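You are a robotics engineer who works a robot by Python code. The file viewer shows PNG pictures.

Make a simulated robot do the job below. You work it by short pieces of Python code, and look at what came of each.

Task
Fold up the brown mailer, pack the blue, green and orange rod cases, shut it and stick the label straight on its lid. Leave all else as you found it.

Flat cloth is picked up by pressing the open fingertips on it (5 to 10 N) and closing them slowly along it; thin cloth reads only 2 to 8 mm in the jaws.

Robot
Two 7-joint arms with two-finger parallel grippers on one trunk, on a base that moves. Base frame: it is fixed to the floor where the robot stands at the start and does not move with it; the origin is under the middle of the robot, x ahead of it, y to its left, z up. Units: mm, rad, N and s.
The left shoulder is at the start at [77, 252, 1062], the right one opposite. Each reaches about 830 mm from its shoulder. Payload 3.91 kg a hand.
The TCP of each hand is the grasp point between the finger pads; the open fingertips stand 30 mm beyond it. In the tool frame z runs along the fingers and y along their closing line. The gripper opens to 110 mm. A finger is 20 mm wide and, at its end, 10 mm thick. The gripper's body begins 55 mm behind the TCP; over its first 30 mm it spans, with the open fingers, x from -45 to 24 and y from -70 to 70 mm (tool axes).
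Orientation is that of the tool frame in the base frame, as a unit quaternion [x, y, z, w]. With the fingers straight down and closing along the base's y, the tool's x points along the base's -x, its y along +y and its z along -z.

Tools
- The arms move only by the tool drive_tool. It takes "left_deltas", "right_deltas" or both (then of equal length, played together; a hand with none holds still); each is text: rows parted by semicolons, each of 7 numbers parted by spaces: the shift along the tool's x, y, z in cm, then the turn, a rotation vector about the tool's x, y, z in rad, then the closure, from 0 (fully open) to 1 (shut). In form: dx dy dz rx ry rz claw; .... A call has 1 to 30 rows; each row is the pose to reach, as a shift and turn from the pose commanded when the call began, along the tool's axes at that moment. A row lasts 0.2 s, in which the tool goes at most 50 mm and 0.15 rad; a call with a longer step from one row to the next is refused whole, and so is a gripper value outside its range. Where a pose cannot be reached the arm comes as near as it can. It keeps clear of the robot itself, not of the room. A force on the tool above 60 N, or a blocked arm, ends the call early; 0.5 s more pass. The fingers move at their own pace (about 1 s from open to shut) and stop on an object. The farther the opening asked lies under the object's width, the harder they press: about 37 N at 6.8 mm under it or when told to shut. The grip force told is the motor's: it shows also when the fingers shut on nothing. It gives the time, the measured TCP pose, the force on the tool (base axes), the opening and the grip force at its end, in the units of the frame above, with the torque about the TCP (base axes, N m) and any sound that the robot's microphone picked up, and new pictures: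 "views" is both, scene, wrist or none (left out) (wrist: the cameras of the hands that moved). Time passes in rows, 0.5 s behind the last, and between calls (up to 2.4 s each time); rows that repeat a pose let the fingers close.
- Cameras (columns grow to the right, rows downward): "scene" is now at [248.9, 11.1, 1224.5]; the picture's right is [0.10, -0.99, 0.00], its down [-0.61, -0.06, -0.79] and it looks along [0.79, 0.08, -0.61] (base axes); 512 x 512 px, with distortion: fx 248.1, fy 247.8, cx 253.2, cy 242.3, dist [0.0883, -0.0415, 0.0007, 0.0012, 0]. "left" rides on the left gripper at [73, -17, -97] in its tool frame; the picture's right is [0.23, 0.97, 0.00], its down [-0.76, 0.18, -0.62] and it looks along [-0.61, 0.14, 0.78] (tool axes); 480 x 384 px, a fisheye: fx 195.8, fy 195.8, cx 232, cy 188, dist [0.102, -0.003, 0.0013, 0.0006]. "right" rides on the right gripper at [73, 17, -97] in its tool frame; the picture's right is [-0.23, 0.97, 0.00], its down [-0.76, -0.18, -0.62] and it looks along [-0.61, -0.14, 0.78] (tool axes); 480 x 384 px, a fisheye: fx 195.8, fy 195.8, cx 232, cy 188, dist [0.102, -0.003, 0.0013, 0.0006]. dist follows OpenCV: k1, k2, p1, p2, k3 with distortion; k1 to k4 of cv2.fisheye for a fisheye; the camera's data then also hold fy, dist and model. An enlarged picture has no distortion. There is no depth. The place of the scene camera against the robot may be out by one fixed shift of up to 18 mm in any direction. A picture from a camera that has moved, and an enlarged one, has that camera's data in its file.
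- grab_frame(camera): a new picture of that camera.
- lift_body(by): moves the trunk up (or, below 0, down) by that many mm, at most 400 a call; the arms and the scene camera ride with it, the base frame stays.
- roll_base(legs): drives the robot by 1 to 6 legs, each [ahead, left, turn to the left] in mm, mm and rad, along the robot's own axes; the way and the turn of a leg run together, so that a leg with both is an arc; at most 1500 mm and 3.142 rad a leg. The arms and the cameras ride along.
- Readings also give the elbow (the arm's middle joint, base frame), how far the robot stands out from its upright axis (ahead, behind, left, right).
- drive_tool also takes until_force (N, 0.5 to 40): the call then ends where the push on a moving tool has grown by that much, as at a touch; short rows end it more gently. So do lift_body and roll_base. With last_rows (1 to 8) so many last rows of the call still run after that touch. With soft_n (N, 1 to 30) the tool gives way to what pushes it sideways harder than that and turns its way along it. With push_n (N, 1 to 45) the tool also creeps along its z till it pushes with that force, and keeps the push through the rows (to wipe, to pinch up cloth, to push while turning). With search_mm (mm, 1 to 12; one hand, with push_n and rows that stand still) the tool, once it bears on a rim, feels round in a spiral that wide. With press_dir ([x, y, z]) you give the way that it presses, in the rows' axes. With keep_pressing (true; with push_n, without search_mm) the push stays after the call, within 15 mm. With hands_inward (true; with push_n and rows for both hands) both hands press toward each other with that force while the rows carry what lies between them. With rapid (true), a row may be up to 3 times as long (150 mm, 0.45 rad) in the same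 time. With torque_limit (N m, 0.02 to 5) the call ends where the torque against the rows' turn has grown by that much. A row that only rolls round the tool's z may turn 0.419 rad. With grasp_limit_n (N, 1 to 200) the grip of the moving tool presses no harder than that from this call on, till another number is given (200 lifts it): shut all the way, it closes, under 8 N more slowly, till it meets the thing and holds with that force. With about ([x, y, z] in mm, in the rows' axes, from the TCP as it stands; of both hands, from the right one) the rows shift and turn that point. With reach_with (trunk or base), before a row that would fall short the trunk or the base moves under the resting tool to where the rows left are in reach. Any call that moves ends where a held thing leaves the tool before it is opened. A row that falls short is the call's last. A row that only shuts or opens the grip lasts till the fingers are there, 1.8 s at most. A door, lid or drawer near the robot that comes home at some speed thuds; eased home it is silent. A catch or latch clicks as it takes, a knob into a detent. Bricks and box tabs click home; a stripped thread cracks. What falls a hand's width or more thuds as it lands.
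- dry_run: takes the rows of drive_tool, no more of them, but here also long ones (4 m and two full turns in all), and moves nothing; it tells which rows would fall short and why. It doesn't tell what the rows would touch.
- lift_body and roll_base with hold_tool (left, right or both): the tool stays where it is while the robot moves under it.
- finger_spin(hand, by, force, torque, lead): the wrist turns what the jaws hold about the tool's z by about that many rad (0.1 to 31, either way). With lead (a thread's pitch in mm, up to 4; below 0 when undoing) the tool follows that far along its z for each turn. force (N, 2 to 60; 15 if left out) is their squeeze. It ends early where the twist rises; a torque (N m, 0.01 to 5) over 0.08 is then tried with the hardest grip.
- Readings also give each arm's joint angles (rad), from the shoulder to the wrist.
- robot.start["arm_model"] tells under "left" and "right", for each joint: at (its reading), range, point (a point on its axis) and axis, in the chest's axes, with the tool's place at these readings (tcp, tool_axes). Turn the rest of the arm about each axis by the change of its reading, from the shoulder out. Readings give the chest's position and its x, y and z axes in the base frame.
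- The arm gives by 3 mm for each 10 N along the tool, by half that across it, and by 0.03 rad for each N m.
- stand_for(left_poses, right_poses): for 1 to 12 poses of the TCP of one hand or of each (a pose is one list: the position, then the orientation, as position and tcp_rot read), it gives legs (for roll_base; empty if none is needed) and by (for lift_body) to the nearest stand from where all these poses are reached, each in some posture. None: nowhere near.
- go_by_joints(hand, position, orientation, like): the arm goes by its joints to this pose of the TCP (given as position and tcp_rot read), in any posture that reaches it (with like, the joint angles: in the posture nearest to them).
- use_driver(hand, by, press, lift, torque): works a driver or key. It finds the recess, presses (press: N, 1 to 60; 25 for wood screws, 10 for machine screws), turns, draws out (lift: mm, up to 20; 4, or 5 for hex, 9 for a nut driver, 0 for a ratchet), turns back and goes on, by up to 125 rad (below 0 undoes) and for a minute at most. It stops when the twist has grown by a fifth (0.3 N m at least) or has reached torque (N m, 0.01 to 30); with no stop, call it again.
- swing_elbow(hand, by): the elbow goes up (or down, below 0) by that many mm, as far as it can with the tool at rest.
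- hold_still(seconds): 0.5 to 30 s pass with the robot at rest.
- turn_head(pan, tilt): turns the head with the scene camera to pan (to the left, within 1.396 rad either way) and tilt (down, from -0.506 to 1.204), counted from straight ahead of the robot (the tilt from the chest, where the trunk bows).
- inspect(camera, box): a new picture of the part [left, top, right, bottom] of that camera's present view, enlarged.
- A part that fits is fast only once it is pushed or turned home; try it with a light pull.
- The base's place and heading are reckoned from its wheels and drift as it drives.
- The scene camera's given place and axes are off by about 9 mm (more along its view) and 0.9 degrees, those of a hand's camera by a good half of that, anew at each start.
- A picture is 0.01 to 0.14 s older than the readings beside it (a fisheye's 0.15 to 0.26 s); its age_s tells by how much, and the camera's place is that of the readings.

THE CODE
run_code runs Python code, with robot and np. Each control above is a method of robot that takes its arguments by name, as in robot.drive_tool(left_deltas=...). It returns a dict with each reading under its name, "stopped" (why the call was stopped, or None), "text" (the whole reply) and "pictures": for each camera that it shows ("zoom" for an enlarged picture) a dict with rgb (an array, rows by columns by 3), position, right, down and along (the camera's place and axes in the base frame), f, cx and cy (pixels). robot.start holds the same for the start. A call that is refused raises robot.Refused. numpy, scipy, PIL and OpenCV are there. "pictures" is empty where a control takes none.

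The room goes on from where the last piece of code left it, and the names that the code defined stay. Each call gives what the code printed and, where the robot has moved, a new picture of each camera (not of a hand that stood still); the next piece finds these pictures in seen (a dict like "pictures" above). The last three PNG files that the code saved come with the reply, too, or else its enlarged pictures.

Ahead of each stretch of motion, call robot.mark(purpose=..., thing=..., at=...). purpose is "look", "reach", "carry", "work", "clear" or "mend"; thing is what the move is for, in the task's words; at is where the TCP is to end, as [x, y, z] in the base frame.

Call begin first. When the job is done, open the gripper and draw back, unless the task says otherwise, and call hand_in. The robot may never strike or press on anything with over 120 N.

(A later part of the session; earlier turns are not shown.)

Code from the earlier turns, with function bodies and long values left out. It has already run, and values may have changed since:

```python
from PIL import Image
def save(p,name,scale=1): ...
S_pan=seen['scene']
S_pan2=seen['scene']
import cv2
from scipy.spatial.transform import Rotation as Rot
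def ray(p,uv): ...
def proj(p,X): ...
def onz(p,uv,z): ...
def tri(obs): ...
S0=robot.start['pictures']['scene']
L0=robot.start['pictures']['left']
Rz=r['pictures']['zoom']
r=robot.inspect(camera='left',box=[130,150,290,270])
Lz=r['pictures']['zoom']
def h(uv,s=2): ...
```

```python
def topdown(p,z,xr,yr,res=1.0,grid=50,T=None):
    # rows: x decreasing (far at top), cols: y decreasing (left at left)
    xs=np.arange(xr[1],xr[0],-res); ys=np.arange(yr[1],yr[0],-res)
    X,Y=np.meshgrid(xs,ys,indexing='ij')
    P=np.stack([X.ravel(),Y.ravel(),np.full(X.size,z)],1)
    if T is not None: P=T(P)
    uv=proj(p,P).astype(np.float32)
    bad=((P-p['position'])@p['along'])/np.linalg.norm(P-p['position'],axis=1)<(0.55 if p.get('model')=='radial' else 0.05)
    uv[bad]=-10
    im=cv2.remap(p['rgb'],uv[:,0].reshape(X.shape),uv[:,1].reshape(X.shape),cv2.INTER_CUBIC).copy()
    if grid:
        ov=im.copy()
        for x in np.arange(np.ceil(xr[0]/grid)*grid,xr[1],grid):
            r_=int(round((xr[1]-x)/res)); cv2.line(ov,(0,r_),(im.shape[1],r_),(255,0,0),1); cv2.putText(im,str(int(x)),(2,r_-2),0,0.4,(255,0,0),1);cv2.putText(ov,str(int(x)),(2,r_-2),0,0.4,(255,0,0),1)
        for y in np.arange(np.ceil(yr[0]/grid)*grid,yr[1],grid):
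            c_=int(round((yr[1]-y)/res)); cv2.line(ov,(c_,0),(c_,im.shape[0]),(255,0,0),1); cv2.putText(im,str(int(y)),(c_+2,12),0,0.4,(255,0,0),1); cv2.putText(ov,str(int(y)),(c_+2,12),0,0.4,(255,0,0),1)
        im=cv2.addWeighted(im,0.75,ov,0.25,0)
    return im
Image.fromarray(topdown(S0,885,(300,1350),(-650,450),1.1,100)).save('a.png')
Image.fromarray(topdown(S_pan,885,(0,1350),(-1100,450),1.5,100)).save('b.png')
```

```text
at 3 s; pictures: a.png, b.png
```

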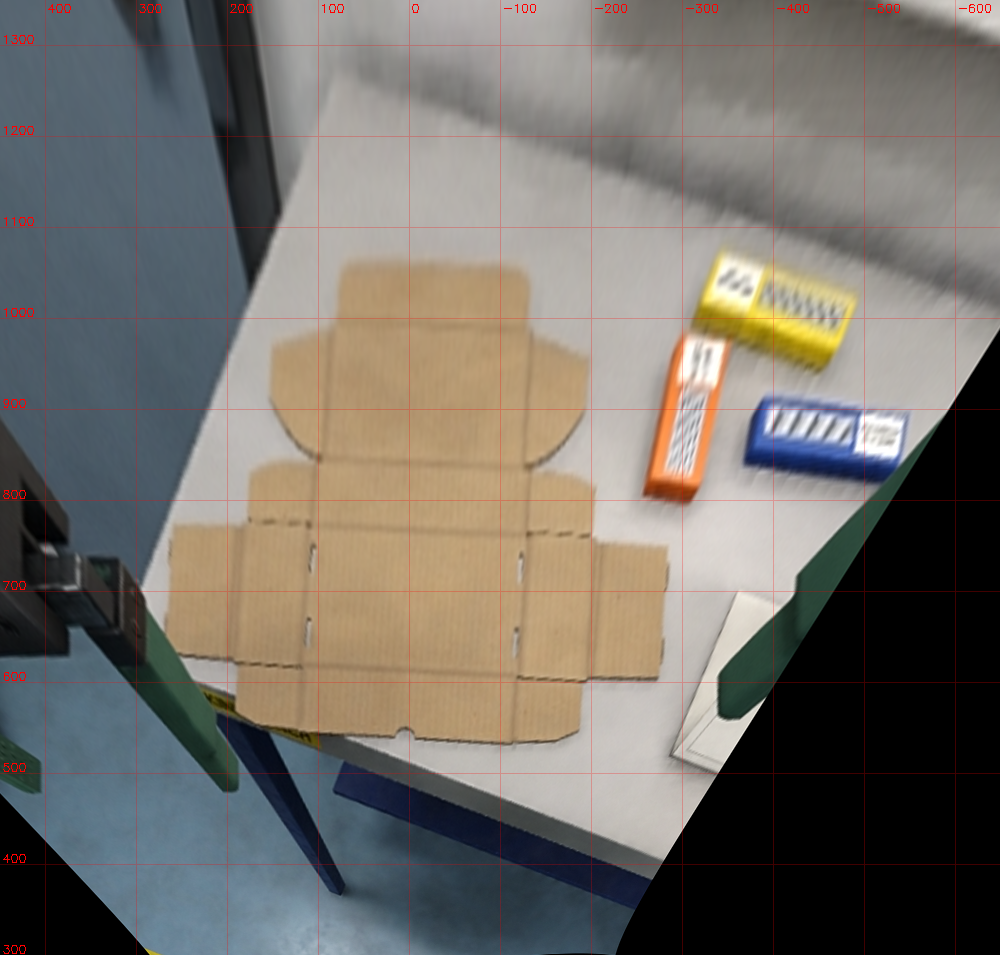

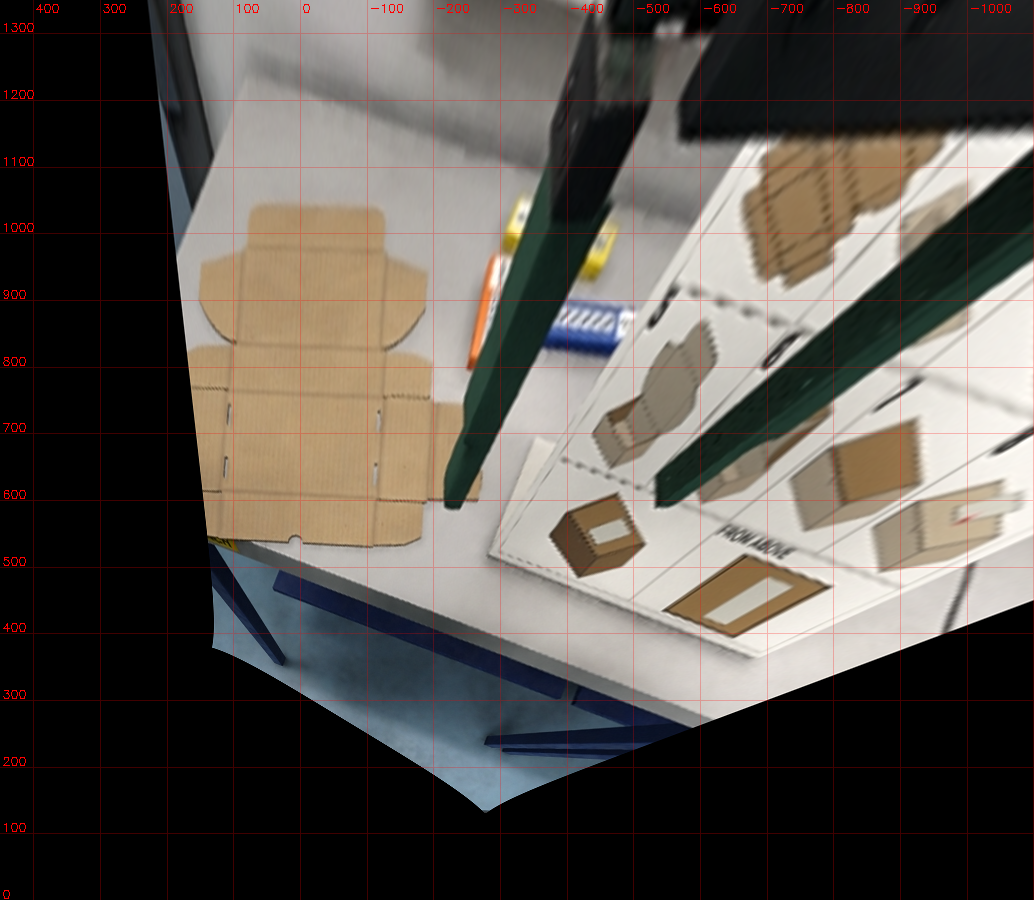

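```python
print('leg foot',onz(S0,h((418,807)),0), onz(S_pan,h((222,968)),0), 'right leg',onz(S_pan,h((838,830)),0))
print('shelf corner',tri([(S0,h((446,640))),(Lz,h((556,225)))]), tri([(S0,h((446,640))),(S_pan,h((180,765)))]))
print('table corner',onz(Lz,h((865,586)),880), onz(Lz,h((865,586)),860))
AM=robot.start['arm_model']
def rotm(ax,a): return Rot.from_rotvec(np.array(ax)/np.linalg.norm(ax)*a).as_matrix()
def fk_chest(hand,q):
    m=AM[hand]; R=np.eye(3); t=np.zeros(3); pts=[];axs=[]
    for i in range(7):
        p=np.array(m['point'][i]); a=np.array(m['axis'][i])
        pts.append(R@p+t); axs.append(R@a)
        Ri=rotm(a,q[i]-m['at'][i]); t=t+R@(p-Ri@p); R=R@Ri
    return R@np.array(m['tcp'])+t, R@np.array(m['tool_axes']).T, np.array(pts),np.array(axs)
def fk(hand,q,st):
    C=np.array(st['chest axes']).T; c=np.array(st['chest position'])
    p,R,pts,axs=fk_chest(hand,q)
    return C@p+c, C@R, pts@C.T+c, axs@C.T
st=robot.start
for hd in ('left','right'):
    p,R,pts,_=fk(hd,st[hd+'_joint angles'],st); print(p,R.round(2),pts)
```

```text
leg foot [[673.  246.9   0. ]] [[663.8 264.9   0. ]] right leg [[ 228.6 -856.9    0. ]]
shelf corner (array([904.2, 219.4, 247.2]), [10.2, 10.2]) (array([832.9, 192.9, 363.4]), [3.1, 3.1])
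table corner [[626.3 325.  880. ]] [[649.2 337.6 860. ]]
[ 394.9  175.4 1049.8] [[-1. -0.  0.]
 [-0.  1. -0.]
 [-0. -0. -1.]] [[  76.5  183.2 1062.8]
 [  76.5  253.2 1062.8]
 [ 151.8  318.3 1071.6]
 [ 343.1  449.7 1107.5]
 [ 378.3  366.6 1156.6]
 [ 394.7  175.7 1239.8]
 [ 394.7  175.7 1184.7]]
[ 389.4 -186.2 1102.1] [[-1.  0. -0.]
 [ 0.  1. -0.]
 [ 0. -0. -1.]] [[  76.5 -180.8 1062.8]
 [  76.5 -250.8 1062.8]
 [ 148.  -317.3 1083.4]
 [ 328.9 -452.4 1148.4]
 [ 365.5 -373.6 1203.2]
 [ 389.5 -186.1 1292.1]
 [ 389.4 -186.1 1237.2]]
at 3 s; pictures: none, as the robot has not moved
```

```python
robot.mark(purpose='look',thing='floor left of the packing bench',at=[396,175,1048])
r=robot.turn_head(pan=1.0,tilt=0.8)
p=r['pictures']['scene']; S_left=p
save(p,'a.png',2)
print(onz(L0,[(420,175),(362,215),(422,135)],0))
print('card top', tri([(S_pan,h((965,178))),(S_pan2,h((355,313)))]))
```

```text
[[ 682.  1976.3   -0. ]
 [1251.6 1650.2    0. ]
 [ 372.4 1668.     0. ]]
card top (array([ 331.1, -307.7, 1199.8]), [2.3, 2.3])
at 5 s; pictures: scene, a.png
```

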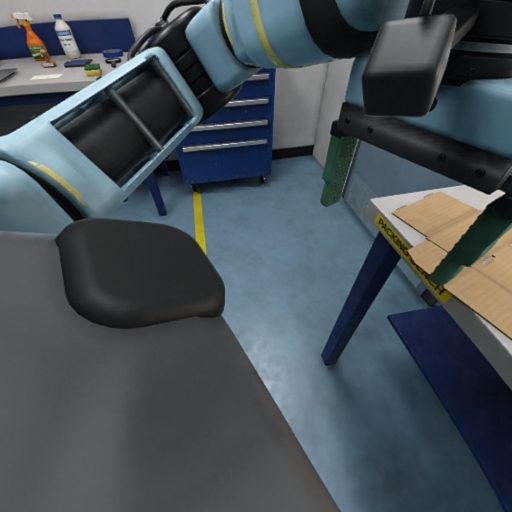

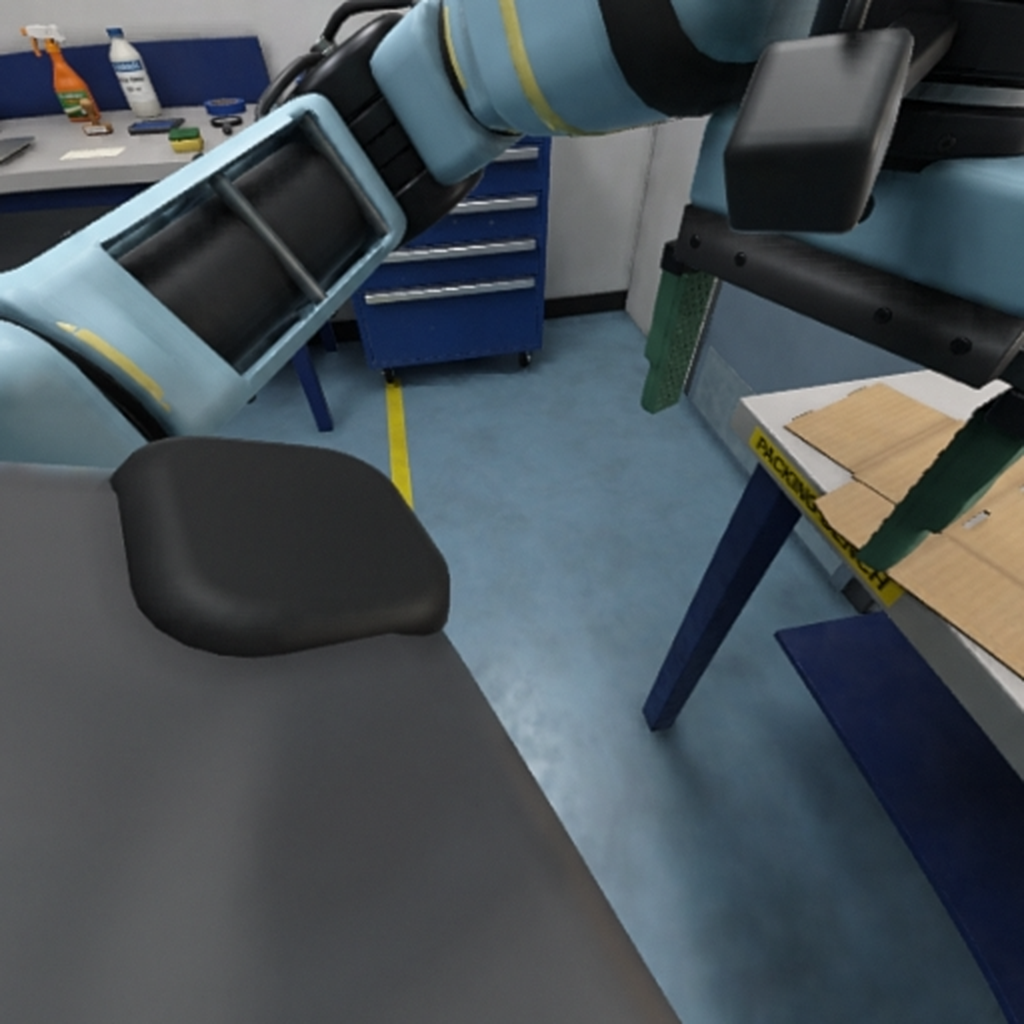

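```python
r=robot.inspect(camera='scene',box=[0,0,130,110]); save(r['pictures']['zoom'],'a.png',2)
r=robot.inspect(camera='scene',box=[360,170,512,330]); Sz_left=r['pictures']['zoom']; save(Sz_left,'b.png',2)
```

```text
at 5 s; pictures: a.png, b.png
```

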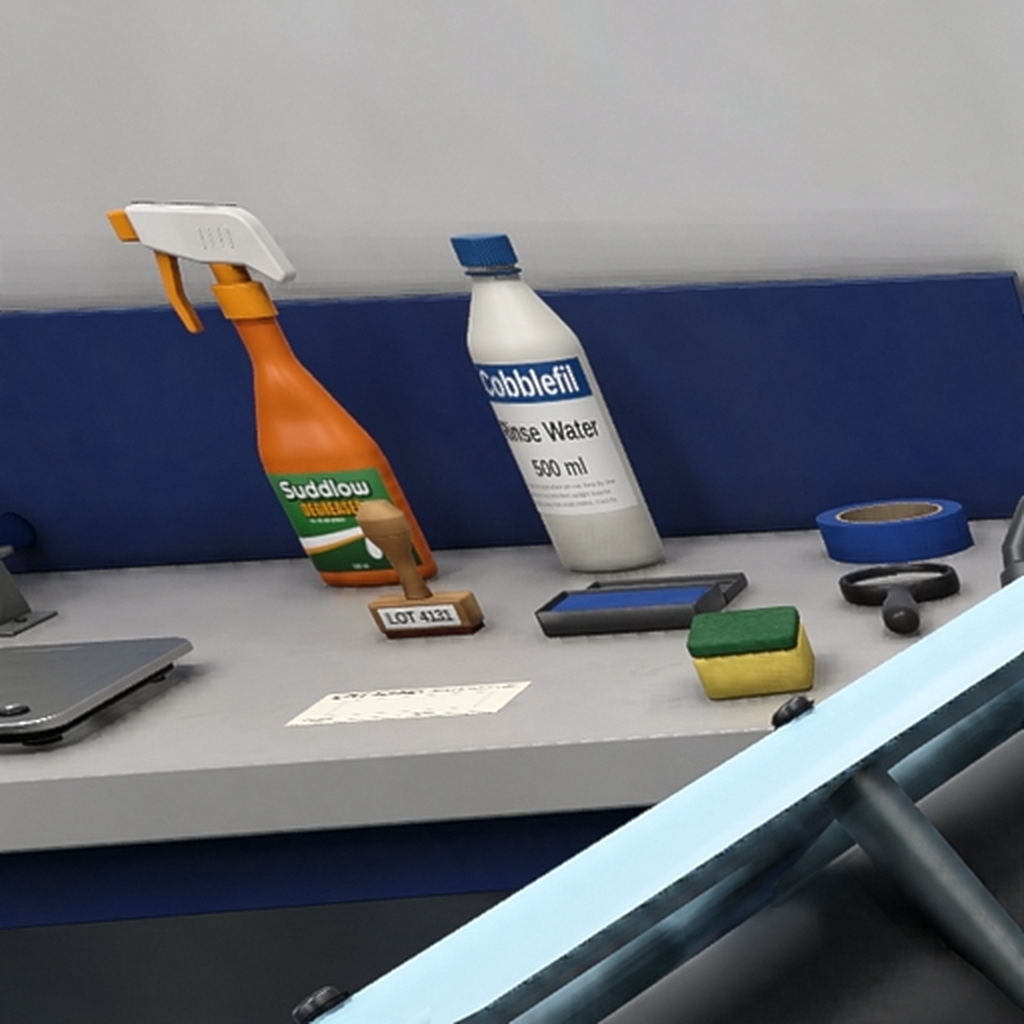

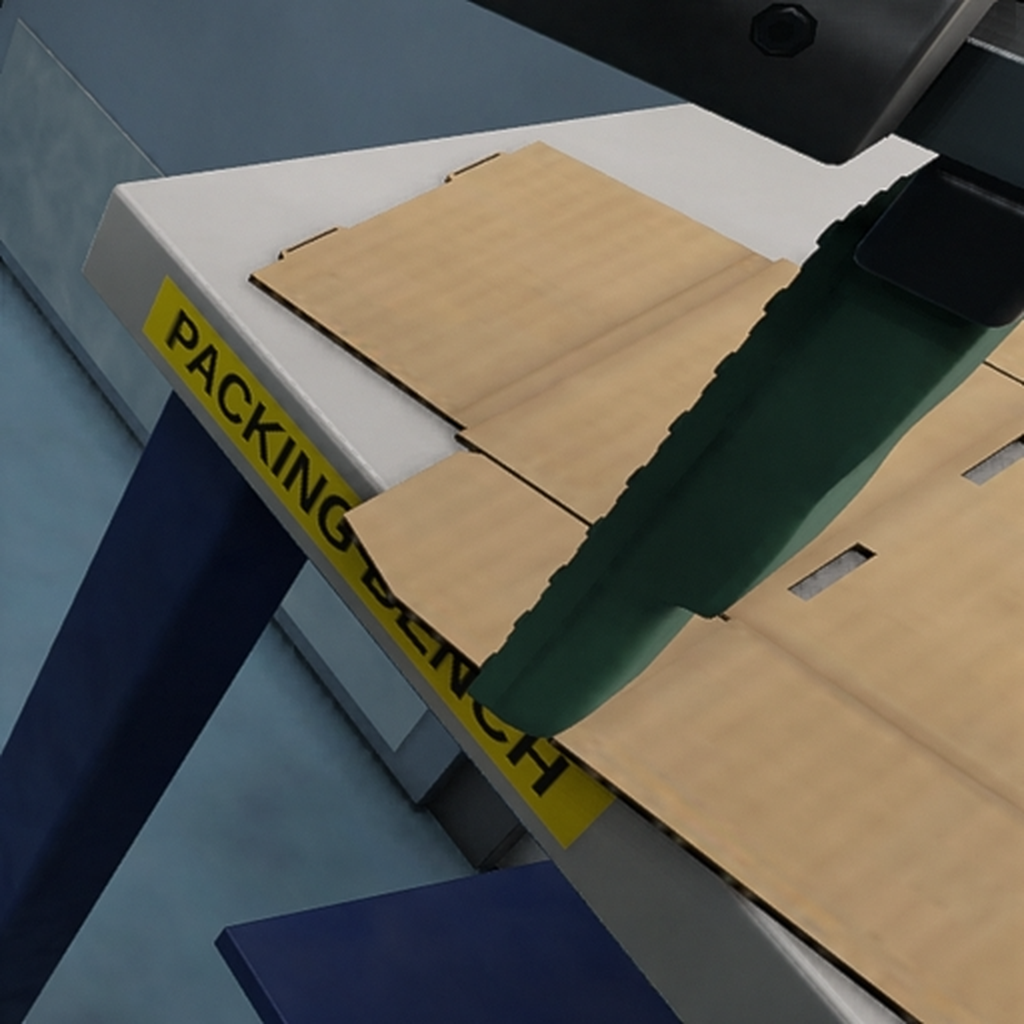

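```python
robot.mark(purpose='reach',thing='brown mailer (working height)',at=[390,-187,1220])
r=robot.lift_body(by=120); print(r['text']); st=r
```

```text
clock: 7.4
left_position: [395.4, 174.6, 1167.3]
left_tcp_rot: [0.0, 1.0, -0.001, 0.0]
left_force: [-0.2, -0.7, -0.7]
left_ft_torque: [0.0, -0.03, -0.01]
left_opening: 109.9
left_gripper_force: 0.0
left_joint angles: [2.028, 0.681, -1.098, 2.011, 1.873, -2.009, 1.414]
left_elbow: [324.3, 443.3, 1218.2]
right_position: [390.9, -186.6, 1221.2]
right_tcp_rot: [0.0, 1.0, -0.002, -0.001]
right_force: [-0.4, 0.7, -0.1]
right_ft_torque: [0.03, 0.01, -0.01]
right_opening: 110.0
right_gripper_force: 0.1
right_joint angles: [2.222, 0.709, -1.171, 1.932, -1.136, 2.016, -1.777]
right_elbow: [306.0, -449.5, 1265.5]
trunk travel left (down, up): [-445.0, 69.0]
robot x, y, heading: [-1.8, -0.6, 0.001]
stands out: [443.0, 280.0, 515.0, 521.0]
chest position: [32.0, 0.7, 1191.9]
chest axes: [[0.9289, 0.0, -0.3704], [0.0, 1.0, 0.0], [0.3704, 0.0, 0.9289]]
head pan, tilt: [0.998, 0.799]
at 7 s; pictures: scene, right, left
```

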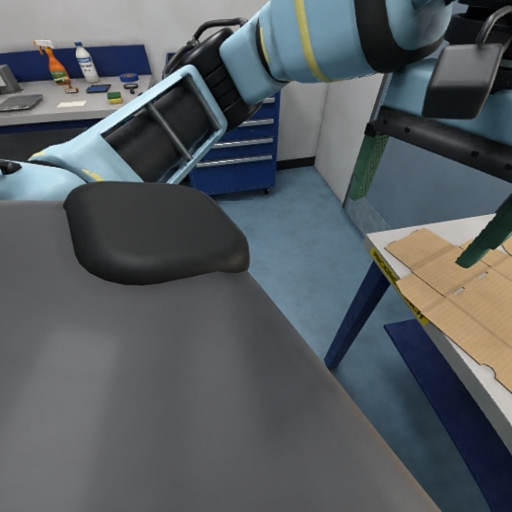

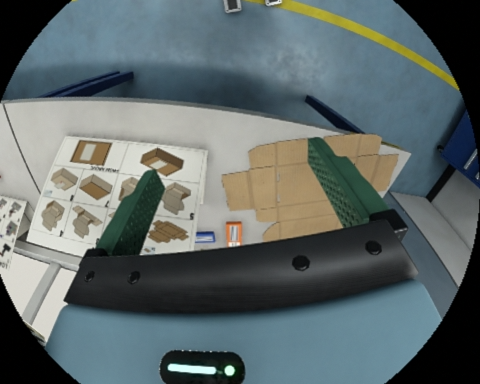

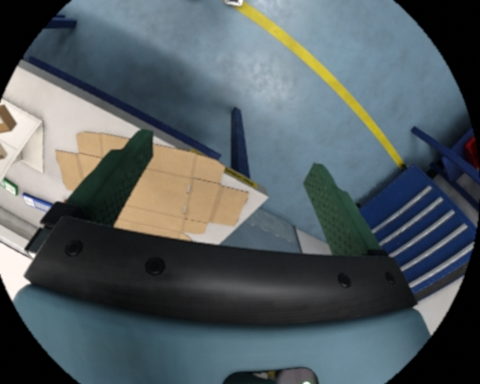

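```python
R1=seen['right'];L1=seen['left'];S1=seen['scene']
r=robot.inspect(camera='left',box=[0,110,100,230]); Lz1=r['pictures']['zoom']; save(Lz1,'a.png',2)
r=robot.inspect(camera='right',box=[195,120,335,260]); Rz1=r['pictures']['zoom']; save(Rz1,'b.png',2)
r=robot.inspect(camera='left',box=[140,130,280,260]); Lz2=r['pictures']['zoom']; save(Lz2,'c.png',2)
```

```text
at 7 s; pictures: a.png, b.png, c.png
```

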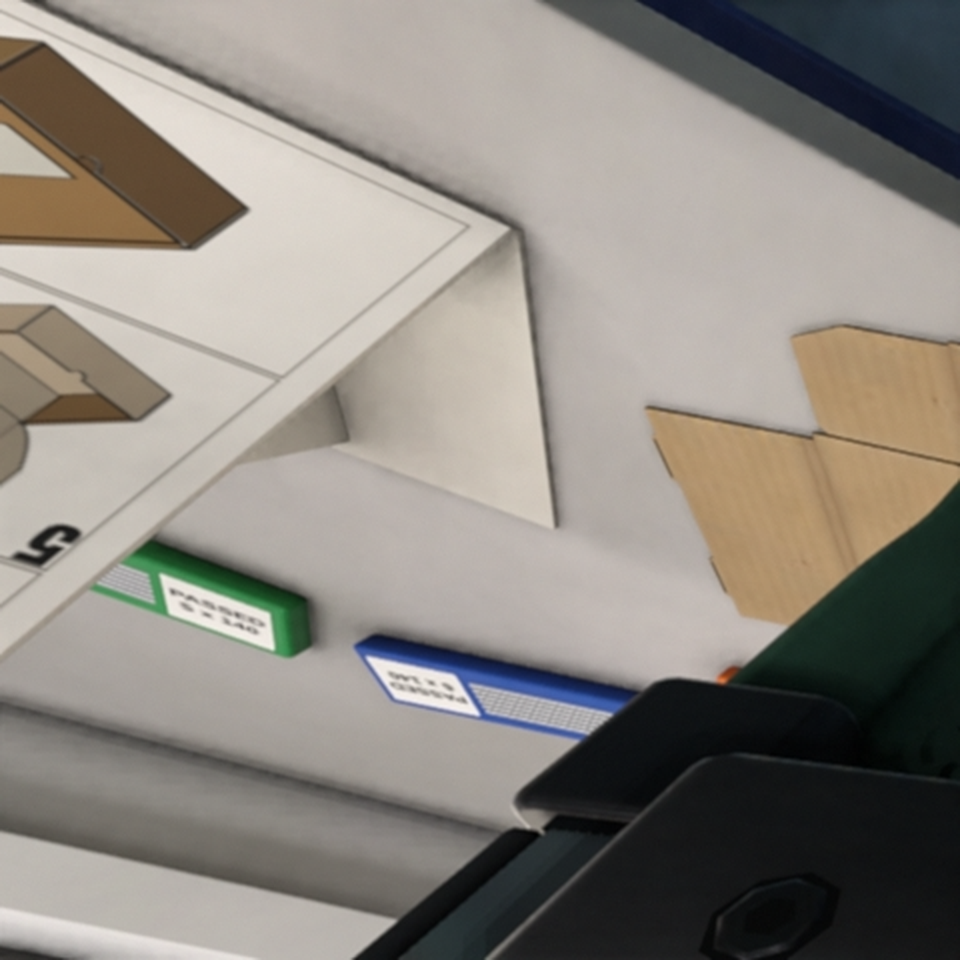

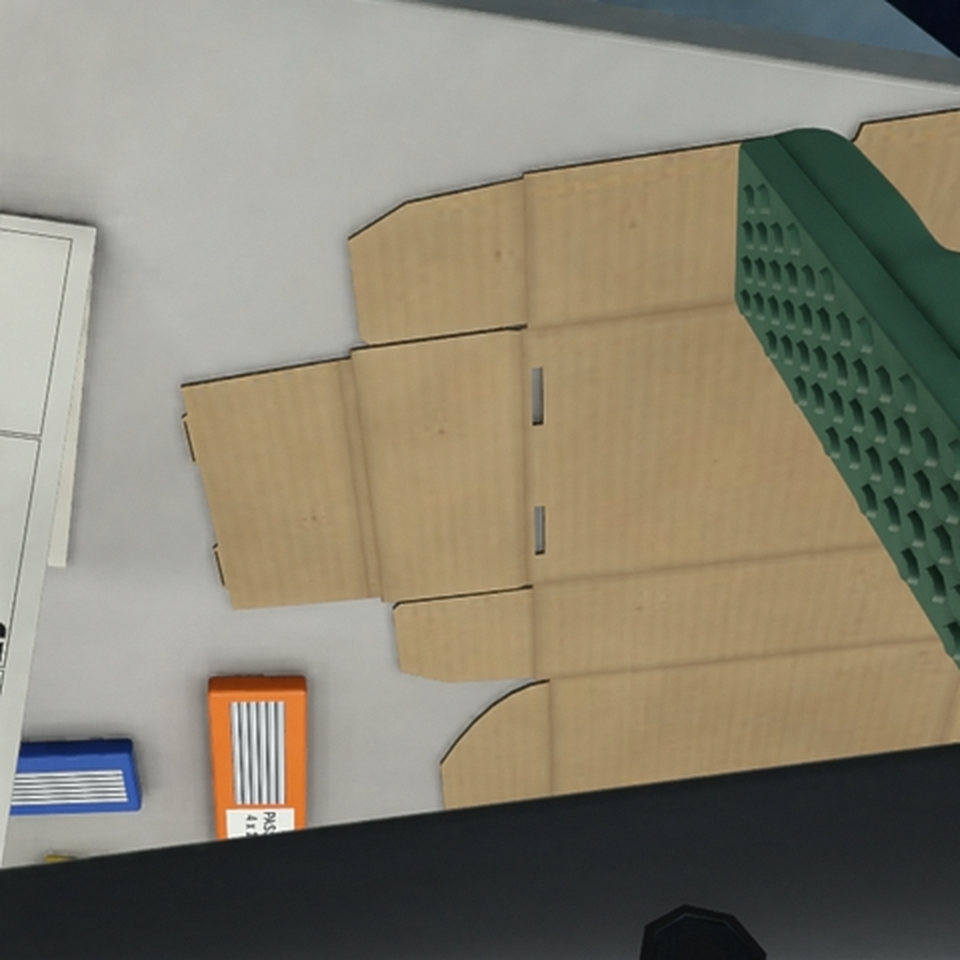

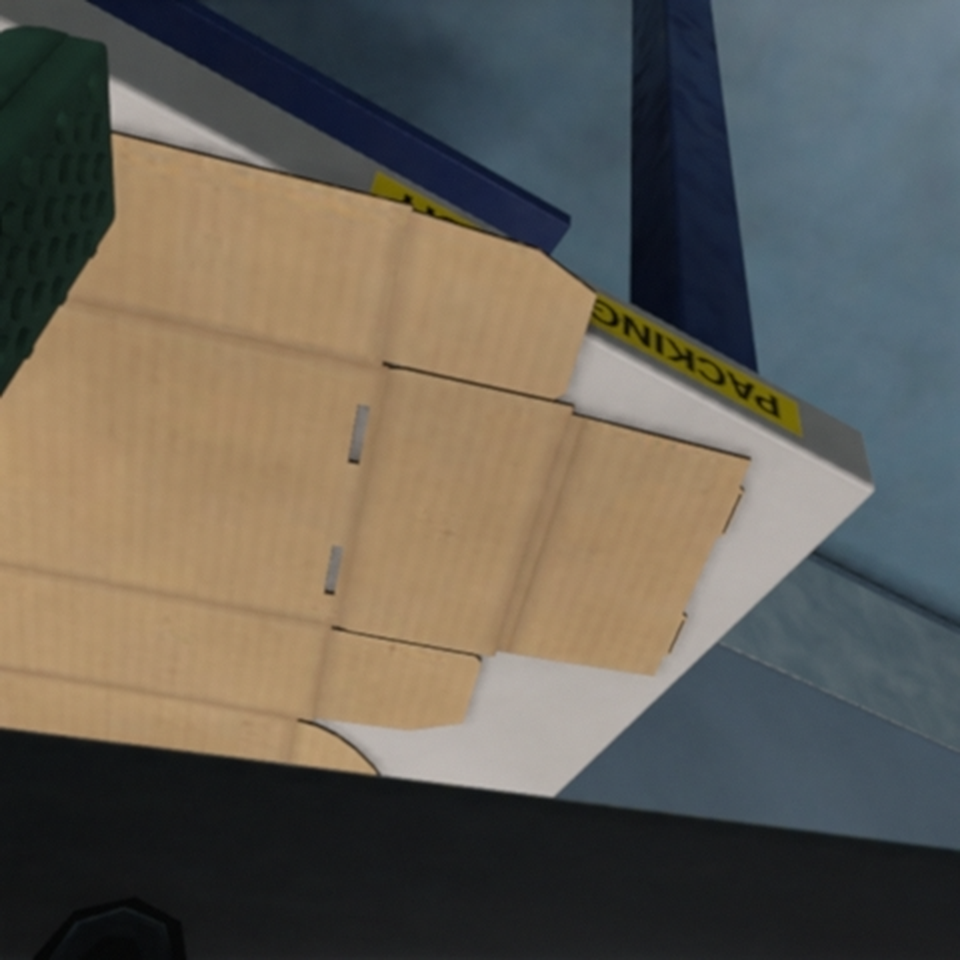

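```python
print(tri([(Rz1,h((181,385))),(Lz1,h((646,407)))]))
print(tri([(Rz1,h((348,238))),(Lz1,h((792,338)))]))
print(tri([(Rz1,h((351,350))),(Lz1,h((813,433)))]))
print(tri([(Rz1,h((181,385))),(Rz,h((76,499)))]))
print(tri([(Rz1,h((538,396))),(Rz,h((584,513)))]))
print(tri([(Lz2,h((359,434))),(Lz,h((328,538)))]))
print('card corner',tri([(Rz1,h((95,228))),(Lz1,h((513,229)))]))
ZT=880
print('green',onz(Lz1,[h((290,657)),h((285,612))],ZT+20))
print('table corner',onz(Lz2,[h((874,489)),h((555,796)),h((0,18))],ZT))
```

```text
(array([ 609.5, -266.7,  874. ]), [1.1, 1.1])
(array([ 553.7, -181.9,  874.6]), [1.7, 1.7])
(array([ 607.7, -190.2,  873.3]), [2.0, 2.0])
(array([ 620.3, -270.4,  859.4]), [0.4, 0.4])
(array([ 662.1, -111.5,  861.4]), [0.2, 0.2])
(array([658.5, 117.9, 869.5]), [0.6, 0.6])
card corner (array([ 524.6, -279.3,  879.5]), [1.1, 1.1])
green [[ 816.5 -515.1  900. ]
 [ 776.5 -493.5  900. ]]
table corner [[630.2 326.6 880. ]
 [865.8 238.5 880. ]
 [507.9  -6.5 880. ]]
at 7 s; pictures: none, as the robot has not moved
```

```python
from scipy.optimize import least_squares
def ik(hand,p,R,st,q0=None,w=0.02):
    rg=np.array(AM[hand]['range'])
    if q0 is None: q0=np.array(st[hand+'_joint angles'])
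    q0=np.clip(q0,rg[:,0]+1e-3,rg[:,1]-1e-3); mid=rg.mean(1); half=(rg[:,1]-rg[:,0])/2
    def f(q):
        pp,RR,_,_=fk(hand,q,st)
        return np.r_[(pp-p),300*Rot.from_matrix(RR@R.T).as_rotvec(),3*((q-mid)/half)**5, w*10*(q-q0)]
    s=least_squares(f,q0,bounds=(rg[:,0],rg[:,1]),max_nfev=80)
    pp,RR,pts,_=fk(hand,s.x,st)
    return s.x,np.linalg.norm(pp-p),np.linalg.norm(Rot.from_matrix(RR@R.T).as_rotvec()),pts
def unit(v): v=np.array(v,float); return v/np.linalg.norm(v)
def frame(z,x=None,y=None):
    z=unit(z)
    if x is not None:
        x=np.array(x,float); x=unit(x-z*(x@z)); y=np.cross(z,x)
    else:
        y=np.array(y,float); y=unit(y-z*(y@z)); x=np.cross(y,z)
    return np.stack([x,y,z],1)
def dirv(yaw,dn):
    yaw=np.radians(yaw);dn=np.radians(dn)
    return np.array([np.cos(dn)*np.cos(yaw),np.cos(dn)*np.sin(yaw),-np.sin(dn)])
print(robot.start['left_tcp_rot'])
for X0 in (450,500,550):
  Y0=0
  print('X0',X0)
  for name,tip,z,x in [('front0',(X0-132,Y0+105,860),dirv(-70,30),(-1,0,0)),('front0 camup',(X0-132,Y0+105,860),dirv(-70,30),(0,0,1)),('front0 camdn',(X0-132,Y0+105,860),dirv(-70,30),(0,0,-1)),
      ('back0',(X0+177,Y0+115,860),dirv(-90,20),(-1,0,0)),('back0 camup',(X0+177,Y0+115,860),dirv(-90,20),(0,0,1)),('back0 camdn',(X0+177,Y0+115,860),dirv(-90,20),(0,0,-1)),
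      ('back1',(X0+37,Y0+100,960),dirv(-100,20),(0,0,1)),('back1 camdn',(X0+37,Y0+100,960),dirv(-100,20),(0,0,-1)),
      ('down',(X0,Y0,872),(0,0,-1),(-1,0,0)),('downrev',(X0,Y0,872),(0,0,-1),(1,0,0)),('down90',(X0,Y0,872),(0,0,-1),(0,1,0)),('down-90',(X0,Y0,872),(0,0,-1),(0,-1,0))]:
    R=frame(z,x=x); p=np.array(tip)-30*R[:,2]
    q,e,er,pts=ik('left',p,R,st); print(name.ljust(14),np.round(q,2).tolist(),round(e,1),round(er,3),'elbow',pts[3])
```

```text
[-0.001, 1.0, 0.0, 0.001]
X0 450
front0         [0.69, 1.17, -1.07, 2.37, 0.95, -0.36, 1.19] 0.0 0.0 elbow [ 111.3  548.7 1041.8]
front0 camup   [0.02, 0.38, -0.08, 2.37, 1.14, -1.23, 2.28] 0.1 0.0 elbow [-29.2 375.3 884. ]
front0 camdn   [0.87, 1.2, -1.28, 2.37, 0.83, -0.3, -0.05] 0.0 0.0 elbow [ 128.2  552.2 1058.3]
back0          [1.32, 0.27, -0.62, 0.56, 1.89, -1.44, -0.15] 0.0 0.0 elbow [ 328.4  324.6 1013.3]
back0 camup    [1.32, 0.27, -0.62, 0.56, 1.89, -1.44, 1.43] 0.0 0.0 elbow [ 328.4  324.8 1013.3]
back0 camdn    [1.32, 0.27, -0.61, 0.56, 1.88, -1.45, -1.72] 0.0 0.0 elbow [ 328.5  324.2 1013.2]
back1          [1.07, 0.63, -0.64, 1.56, 2.01, -1.34, 1.91] 0.0 0.0 elbow [247.5 433.1 983.7]
back1 camdn    [1.05, 0.61, -0.61, 1.56, 1.99, -1.36, -1.22] 0.0 0.0 elbow [246.6 428.8 979. ]
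down           [1.87, 0.21, -1.75, 1.64, 1.48, -1.38, 1.44] 0.0 0.0 elbow [ 380.6  294.6 1152.5]
downrev        [0.67, -0.4, -0.2, 1.81, -0.36, -2.01, 3.0] 83.7 0.294 elbow [165.2 117.1 901.4]
down90         [1.87, 0.21, -1.75, 1.64, 1.48, -1.38, -0.13] 0.0 0.0 elbow [ 380.6  294.5 1152.7]
down-90        [1.57, 0.21, -1.38, 1.64, 1.2, -1.69, 2.94] 0.0 0.0 elbow [ 360.   294.  1065.2]
X0 500
front0         [0.86, 1.11, -1.12, 2.24, 1.2, -0.39, 1.02] 0.0 0.0 elbow [ 141.4  538.4 1037. ]
front0 camup   [0.23, 0.55, -0.23, 2.24, 1.2, -1.08, 2.38] 0.1 0.0 elbow [ 36.6 422.1 896.8]
front0 camdn   [0.98, 1.13, -1.26, 2.24, 1.16, -0.33, -0.31] 0.0 0.0 elbow [ 152.5  541.3 1050.4]
back0          [1.51, 0.17, -0.79, 0.19, 2.04, -1.44, -0.3] 25.0 0.053 elbow [ 359.3  286.7 1061.2]
back0 camup    [1.5, 0.16, -0.74, 0.19, 1.99, -1.45, 1.27] 24.9 0.052 elbow [ 359.3  286.8 1061.2]
back0 camdn    [1.5, 0.16, -0.76, 0.19, 2.01, -1.45, -1.87] 25.0 0.053 elbow [ 359.3  286.8 1061.2]
back1          [1.21, 0.54, -0.7, 1.3, 2.03, -1.41, 1.82] 0.0 0.0 elbow [ 283.9  406.6 1001.4]
back1 camdn    [1.2, 0.53, -0.68, 1.3, 2.01, -1.42, -1.32] 0.0 0.0 elbow [283.5 404.4 999.1]
down           [1.86, 0.17, -1.73, 1.43, 1.51, -1.39, 1.27] 0.0 0.0 elbow [ 381.8  279.3 1149.5]
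downrev        [0.87, -0.4, -0.1, 1.58, -0.32, -2.01, 3.0] 80.8 0.277 elbow [221.  119.9 929.5]
down90         [1.86, 0.17, -1.73, 1.42, 1.51, -1.39, -0.3] 0.0 0.0 elbow [ 381.9  279.2 1149.6]
down-90        [1.69, 0.18, -1.49, 1.42, 1.32, -1.56, 2.81] 0.0 0.0 elbow [ 373.1  281.1 1101.8]
X0 550
front0         [0.91, 1.02, -1.06, 2.1, 1.42, -0.47, 0.83] 0.0 0.0 elbow [ 162.9  521.8 1021.3]
front0 camup   [0.43, 0.62, -0.36, 2.1, 1.27, -1.0, 2.41] 0.1 0.0 elbow [ 92.3 438.3 909.8]
front0 camdn   [0.89, 1.01, -1.04, 2.1, 1.41, -0.48, -0.56] 0.0 0.0 elbow [ 161.5  521.1 1019.2]
back0          [1.53, 0.16, -0.78, 0.19, 2.01, -1.38, -0.27] 58.4 0.122 elbow [ 362.6  283.8 1069. ]
back0 camup    [1.53, 0.15, -0.68, 0.19, 1.91, -1.38, 1.3] 58.3 0.122 elbow [ 362.6  283.7 1069. ]
back0 camdn    [1.53, 0.16, -0.83, 0.19, 2.06, -1.37, -1.85] 58.4 0.122 elbow [ 362.6  283.8 1069. ]
back1          [1.36, 0.43, -0.76, 0.98, 2.05, -1.49, 1.69] 0.0 0.0 elbow [ 321.8  371.4 1029.5]
back1 camdn    [1.36, 0.42, -0.75, 0.97, 2.04, -1.49, -1.45] 0.0 0.0 elbow [ 321.7  370.4 1028.7]
down           [1.84, 0.09, -1.7, 1.17, 1.52, -1.4, 1.09] 0.0 0.0 elbow [ 382.4  253.8 1144.6]
downrev        [1.06, -0.4, -0.0, 1.35, -0.3, -2.01, 3.0] 77.7 0.262 elbow [266.6 122.6 965.2]
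down90         [1.84, 0.09, -1.7, 1.17, 1.52, -1.4, -0.49] 0.0 0.0 elbow [ 382.4  253.7 1144.6]
down-90        [1.81, 0.1, -1.64, 1.17, 1.47, -1.44, 2.65] 0.0 0.0 elbow [ 381.   254.7 1134.5]
at 7 s; pictures: none, as the robot has not moved
```

```python
robot.mark(purpose='reach',thing='brown mailer (stand at the bench corner)',at=[547,22,1221])
robot.turn_head(pan=-0.3,tilt=0.75)
r=robot.roll_base(legs=[[184.7,373.4,-0.355]]); print(r['text']); st=r
S2=r['pictures']['scene']; save(S2,'a.png',2)
```

```text
clock: 13.2
left_position: [678.1, 356.7, 1169.0]
left_tcp_rot: [0.174, 0.985, -0.002, 0.001]
left_force: [0.0, 0.3, -0.2]
left_ft_torque: [-0.02, -0.03, -0.01]
left_opening: 109.9
left_gripper_force: 0.1
left_joint angles: [2.03, 0.681, -1.096, 2.011, 1.873, -2.009, 1.412]
left_elbow: [705.1, 628.0, 1217.5]
right_position: [546.9, 19.8, 1221.8]
right_tcp_rot: [0.176, 0.984, -0.001, 0.0]
right_force: [0.1, -0.3, 0.6]
right_ft_torque: [0.02, 0.01, 0.03]
right_opening: 110.0
right_gripper_force: 0.0
right_joint angles: [2.224, 0.709, -1.171, 1.934, -1.136, 2.016, -1.775]
right_elbow: [383.3, -197.5, 1269.4]
trunk travel left (down, up): [-443.0, 72.0]
robot x, y, heading: [248.0, 334.2, -0.349]
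stands out: [441.0, 280.0, 515.0, 521.0]
chest position: [276.2, 318.0, 1190.6]
chest axes: [[0.8719, -0.3219, -0.369], [0.3464, 0.9381, 0.0002], [0.3461, -0.128, 0.9294]]
head pan, tilt: [-0.302, 0.75]
at 13 s; pictures: scene, right, left, a.png
```

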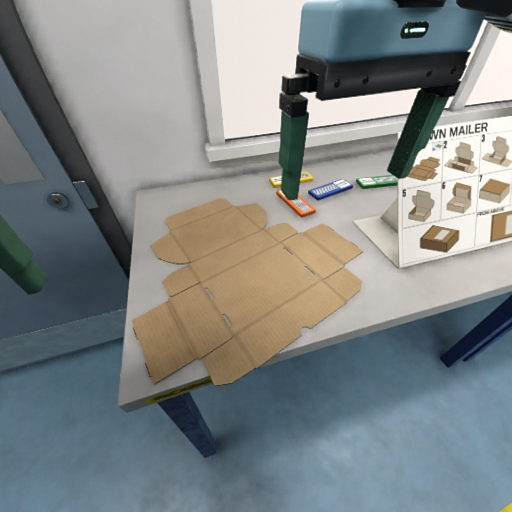

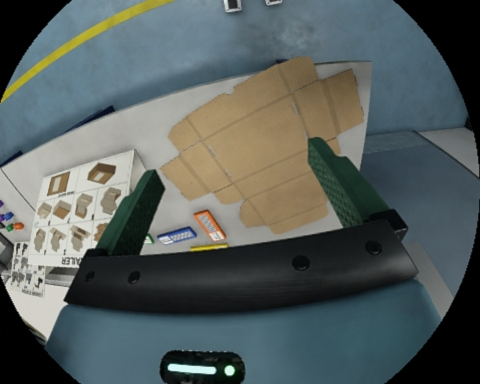

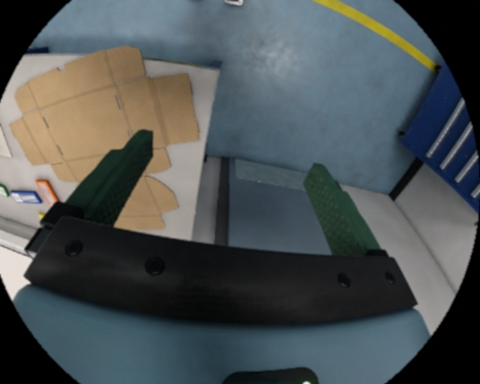

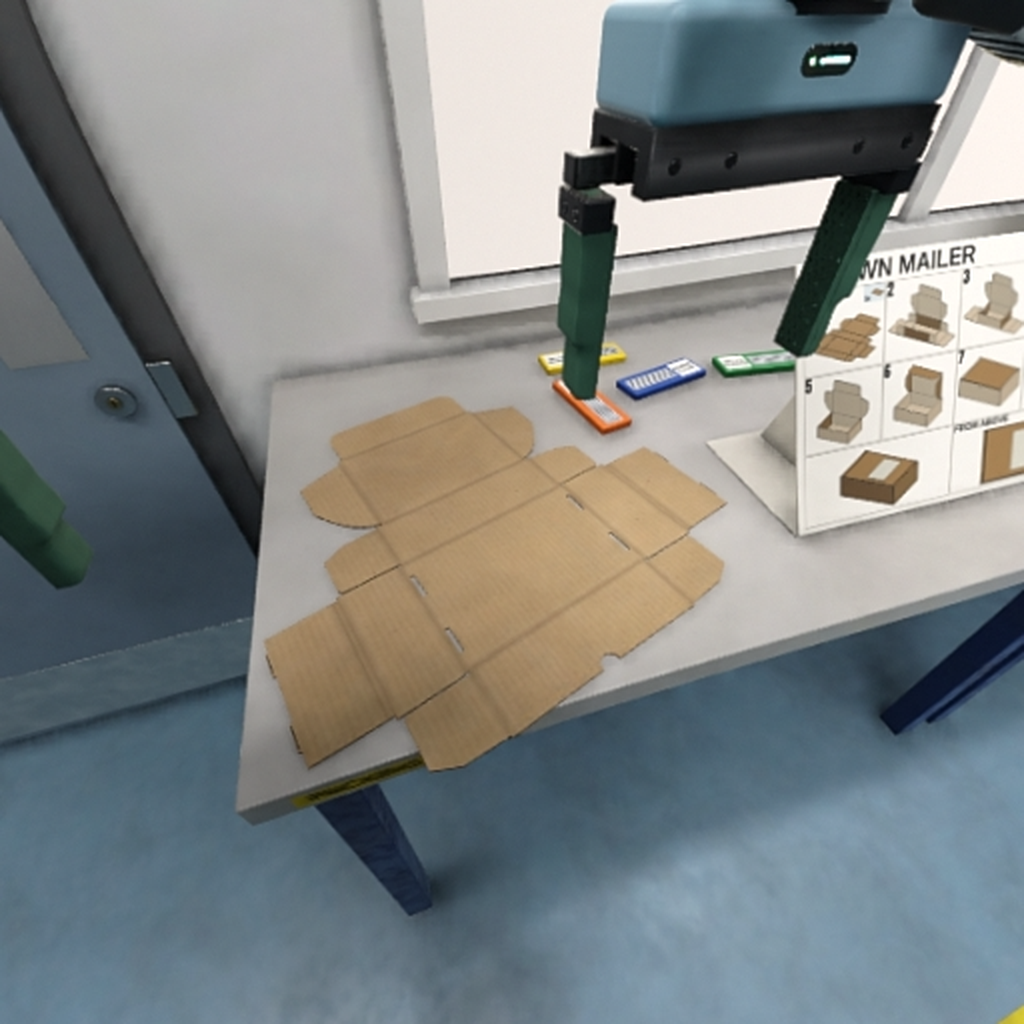

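```python
W0=np.array([248.0,334.2,0]); WR=Rot.from_euler('z',-0.349).as_matrix()
def toW(p): return (np.array(p,float)-W0)@WR
def toB(p): return np.array(p,float)@WR.T+W0
def camW(p):
    q=dict(p); q['position']=toW(p['position'])
    for k in ('right','down','along'): q[k]=np.array(p[k])@WR
    # orthonormalise
    M=np.stack([q['right'],q['down'],q['along']],1); U,_,Vt=np.linalg.svd(M); M=U@Vt
    q['right'],q['down'],q['along']=M.T
    return q
def zoom(cam,box): return camW(robot.inspect(camera=cam,box=[int(b) for b in box])['pictures']['zoom'])
ZS=zoom('scene',[115,160,375,420]); ZR=zoom('right',[150,40,380,270]); ZL=zoom('left',[0,30,230,260])
for n,p in zip('abc',(ZS,ZR,ZL)):
    Image.fromarray(topdown(p,872,(300,1000),(-520,200),0.7,50)).save(n+'.png')
```

```text
at 13 s; pictures: a.png, b.png, c.png
```

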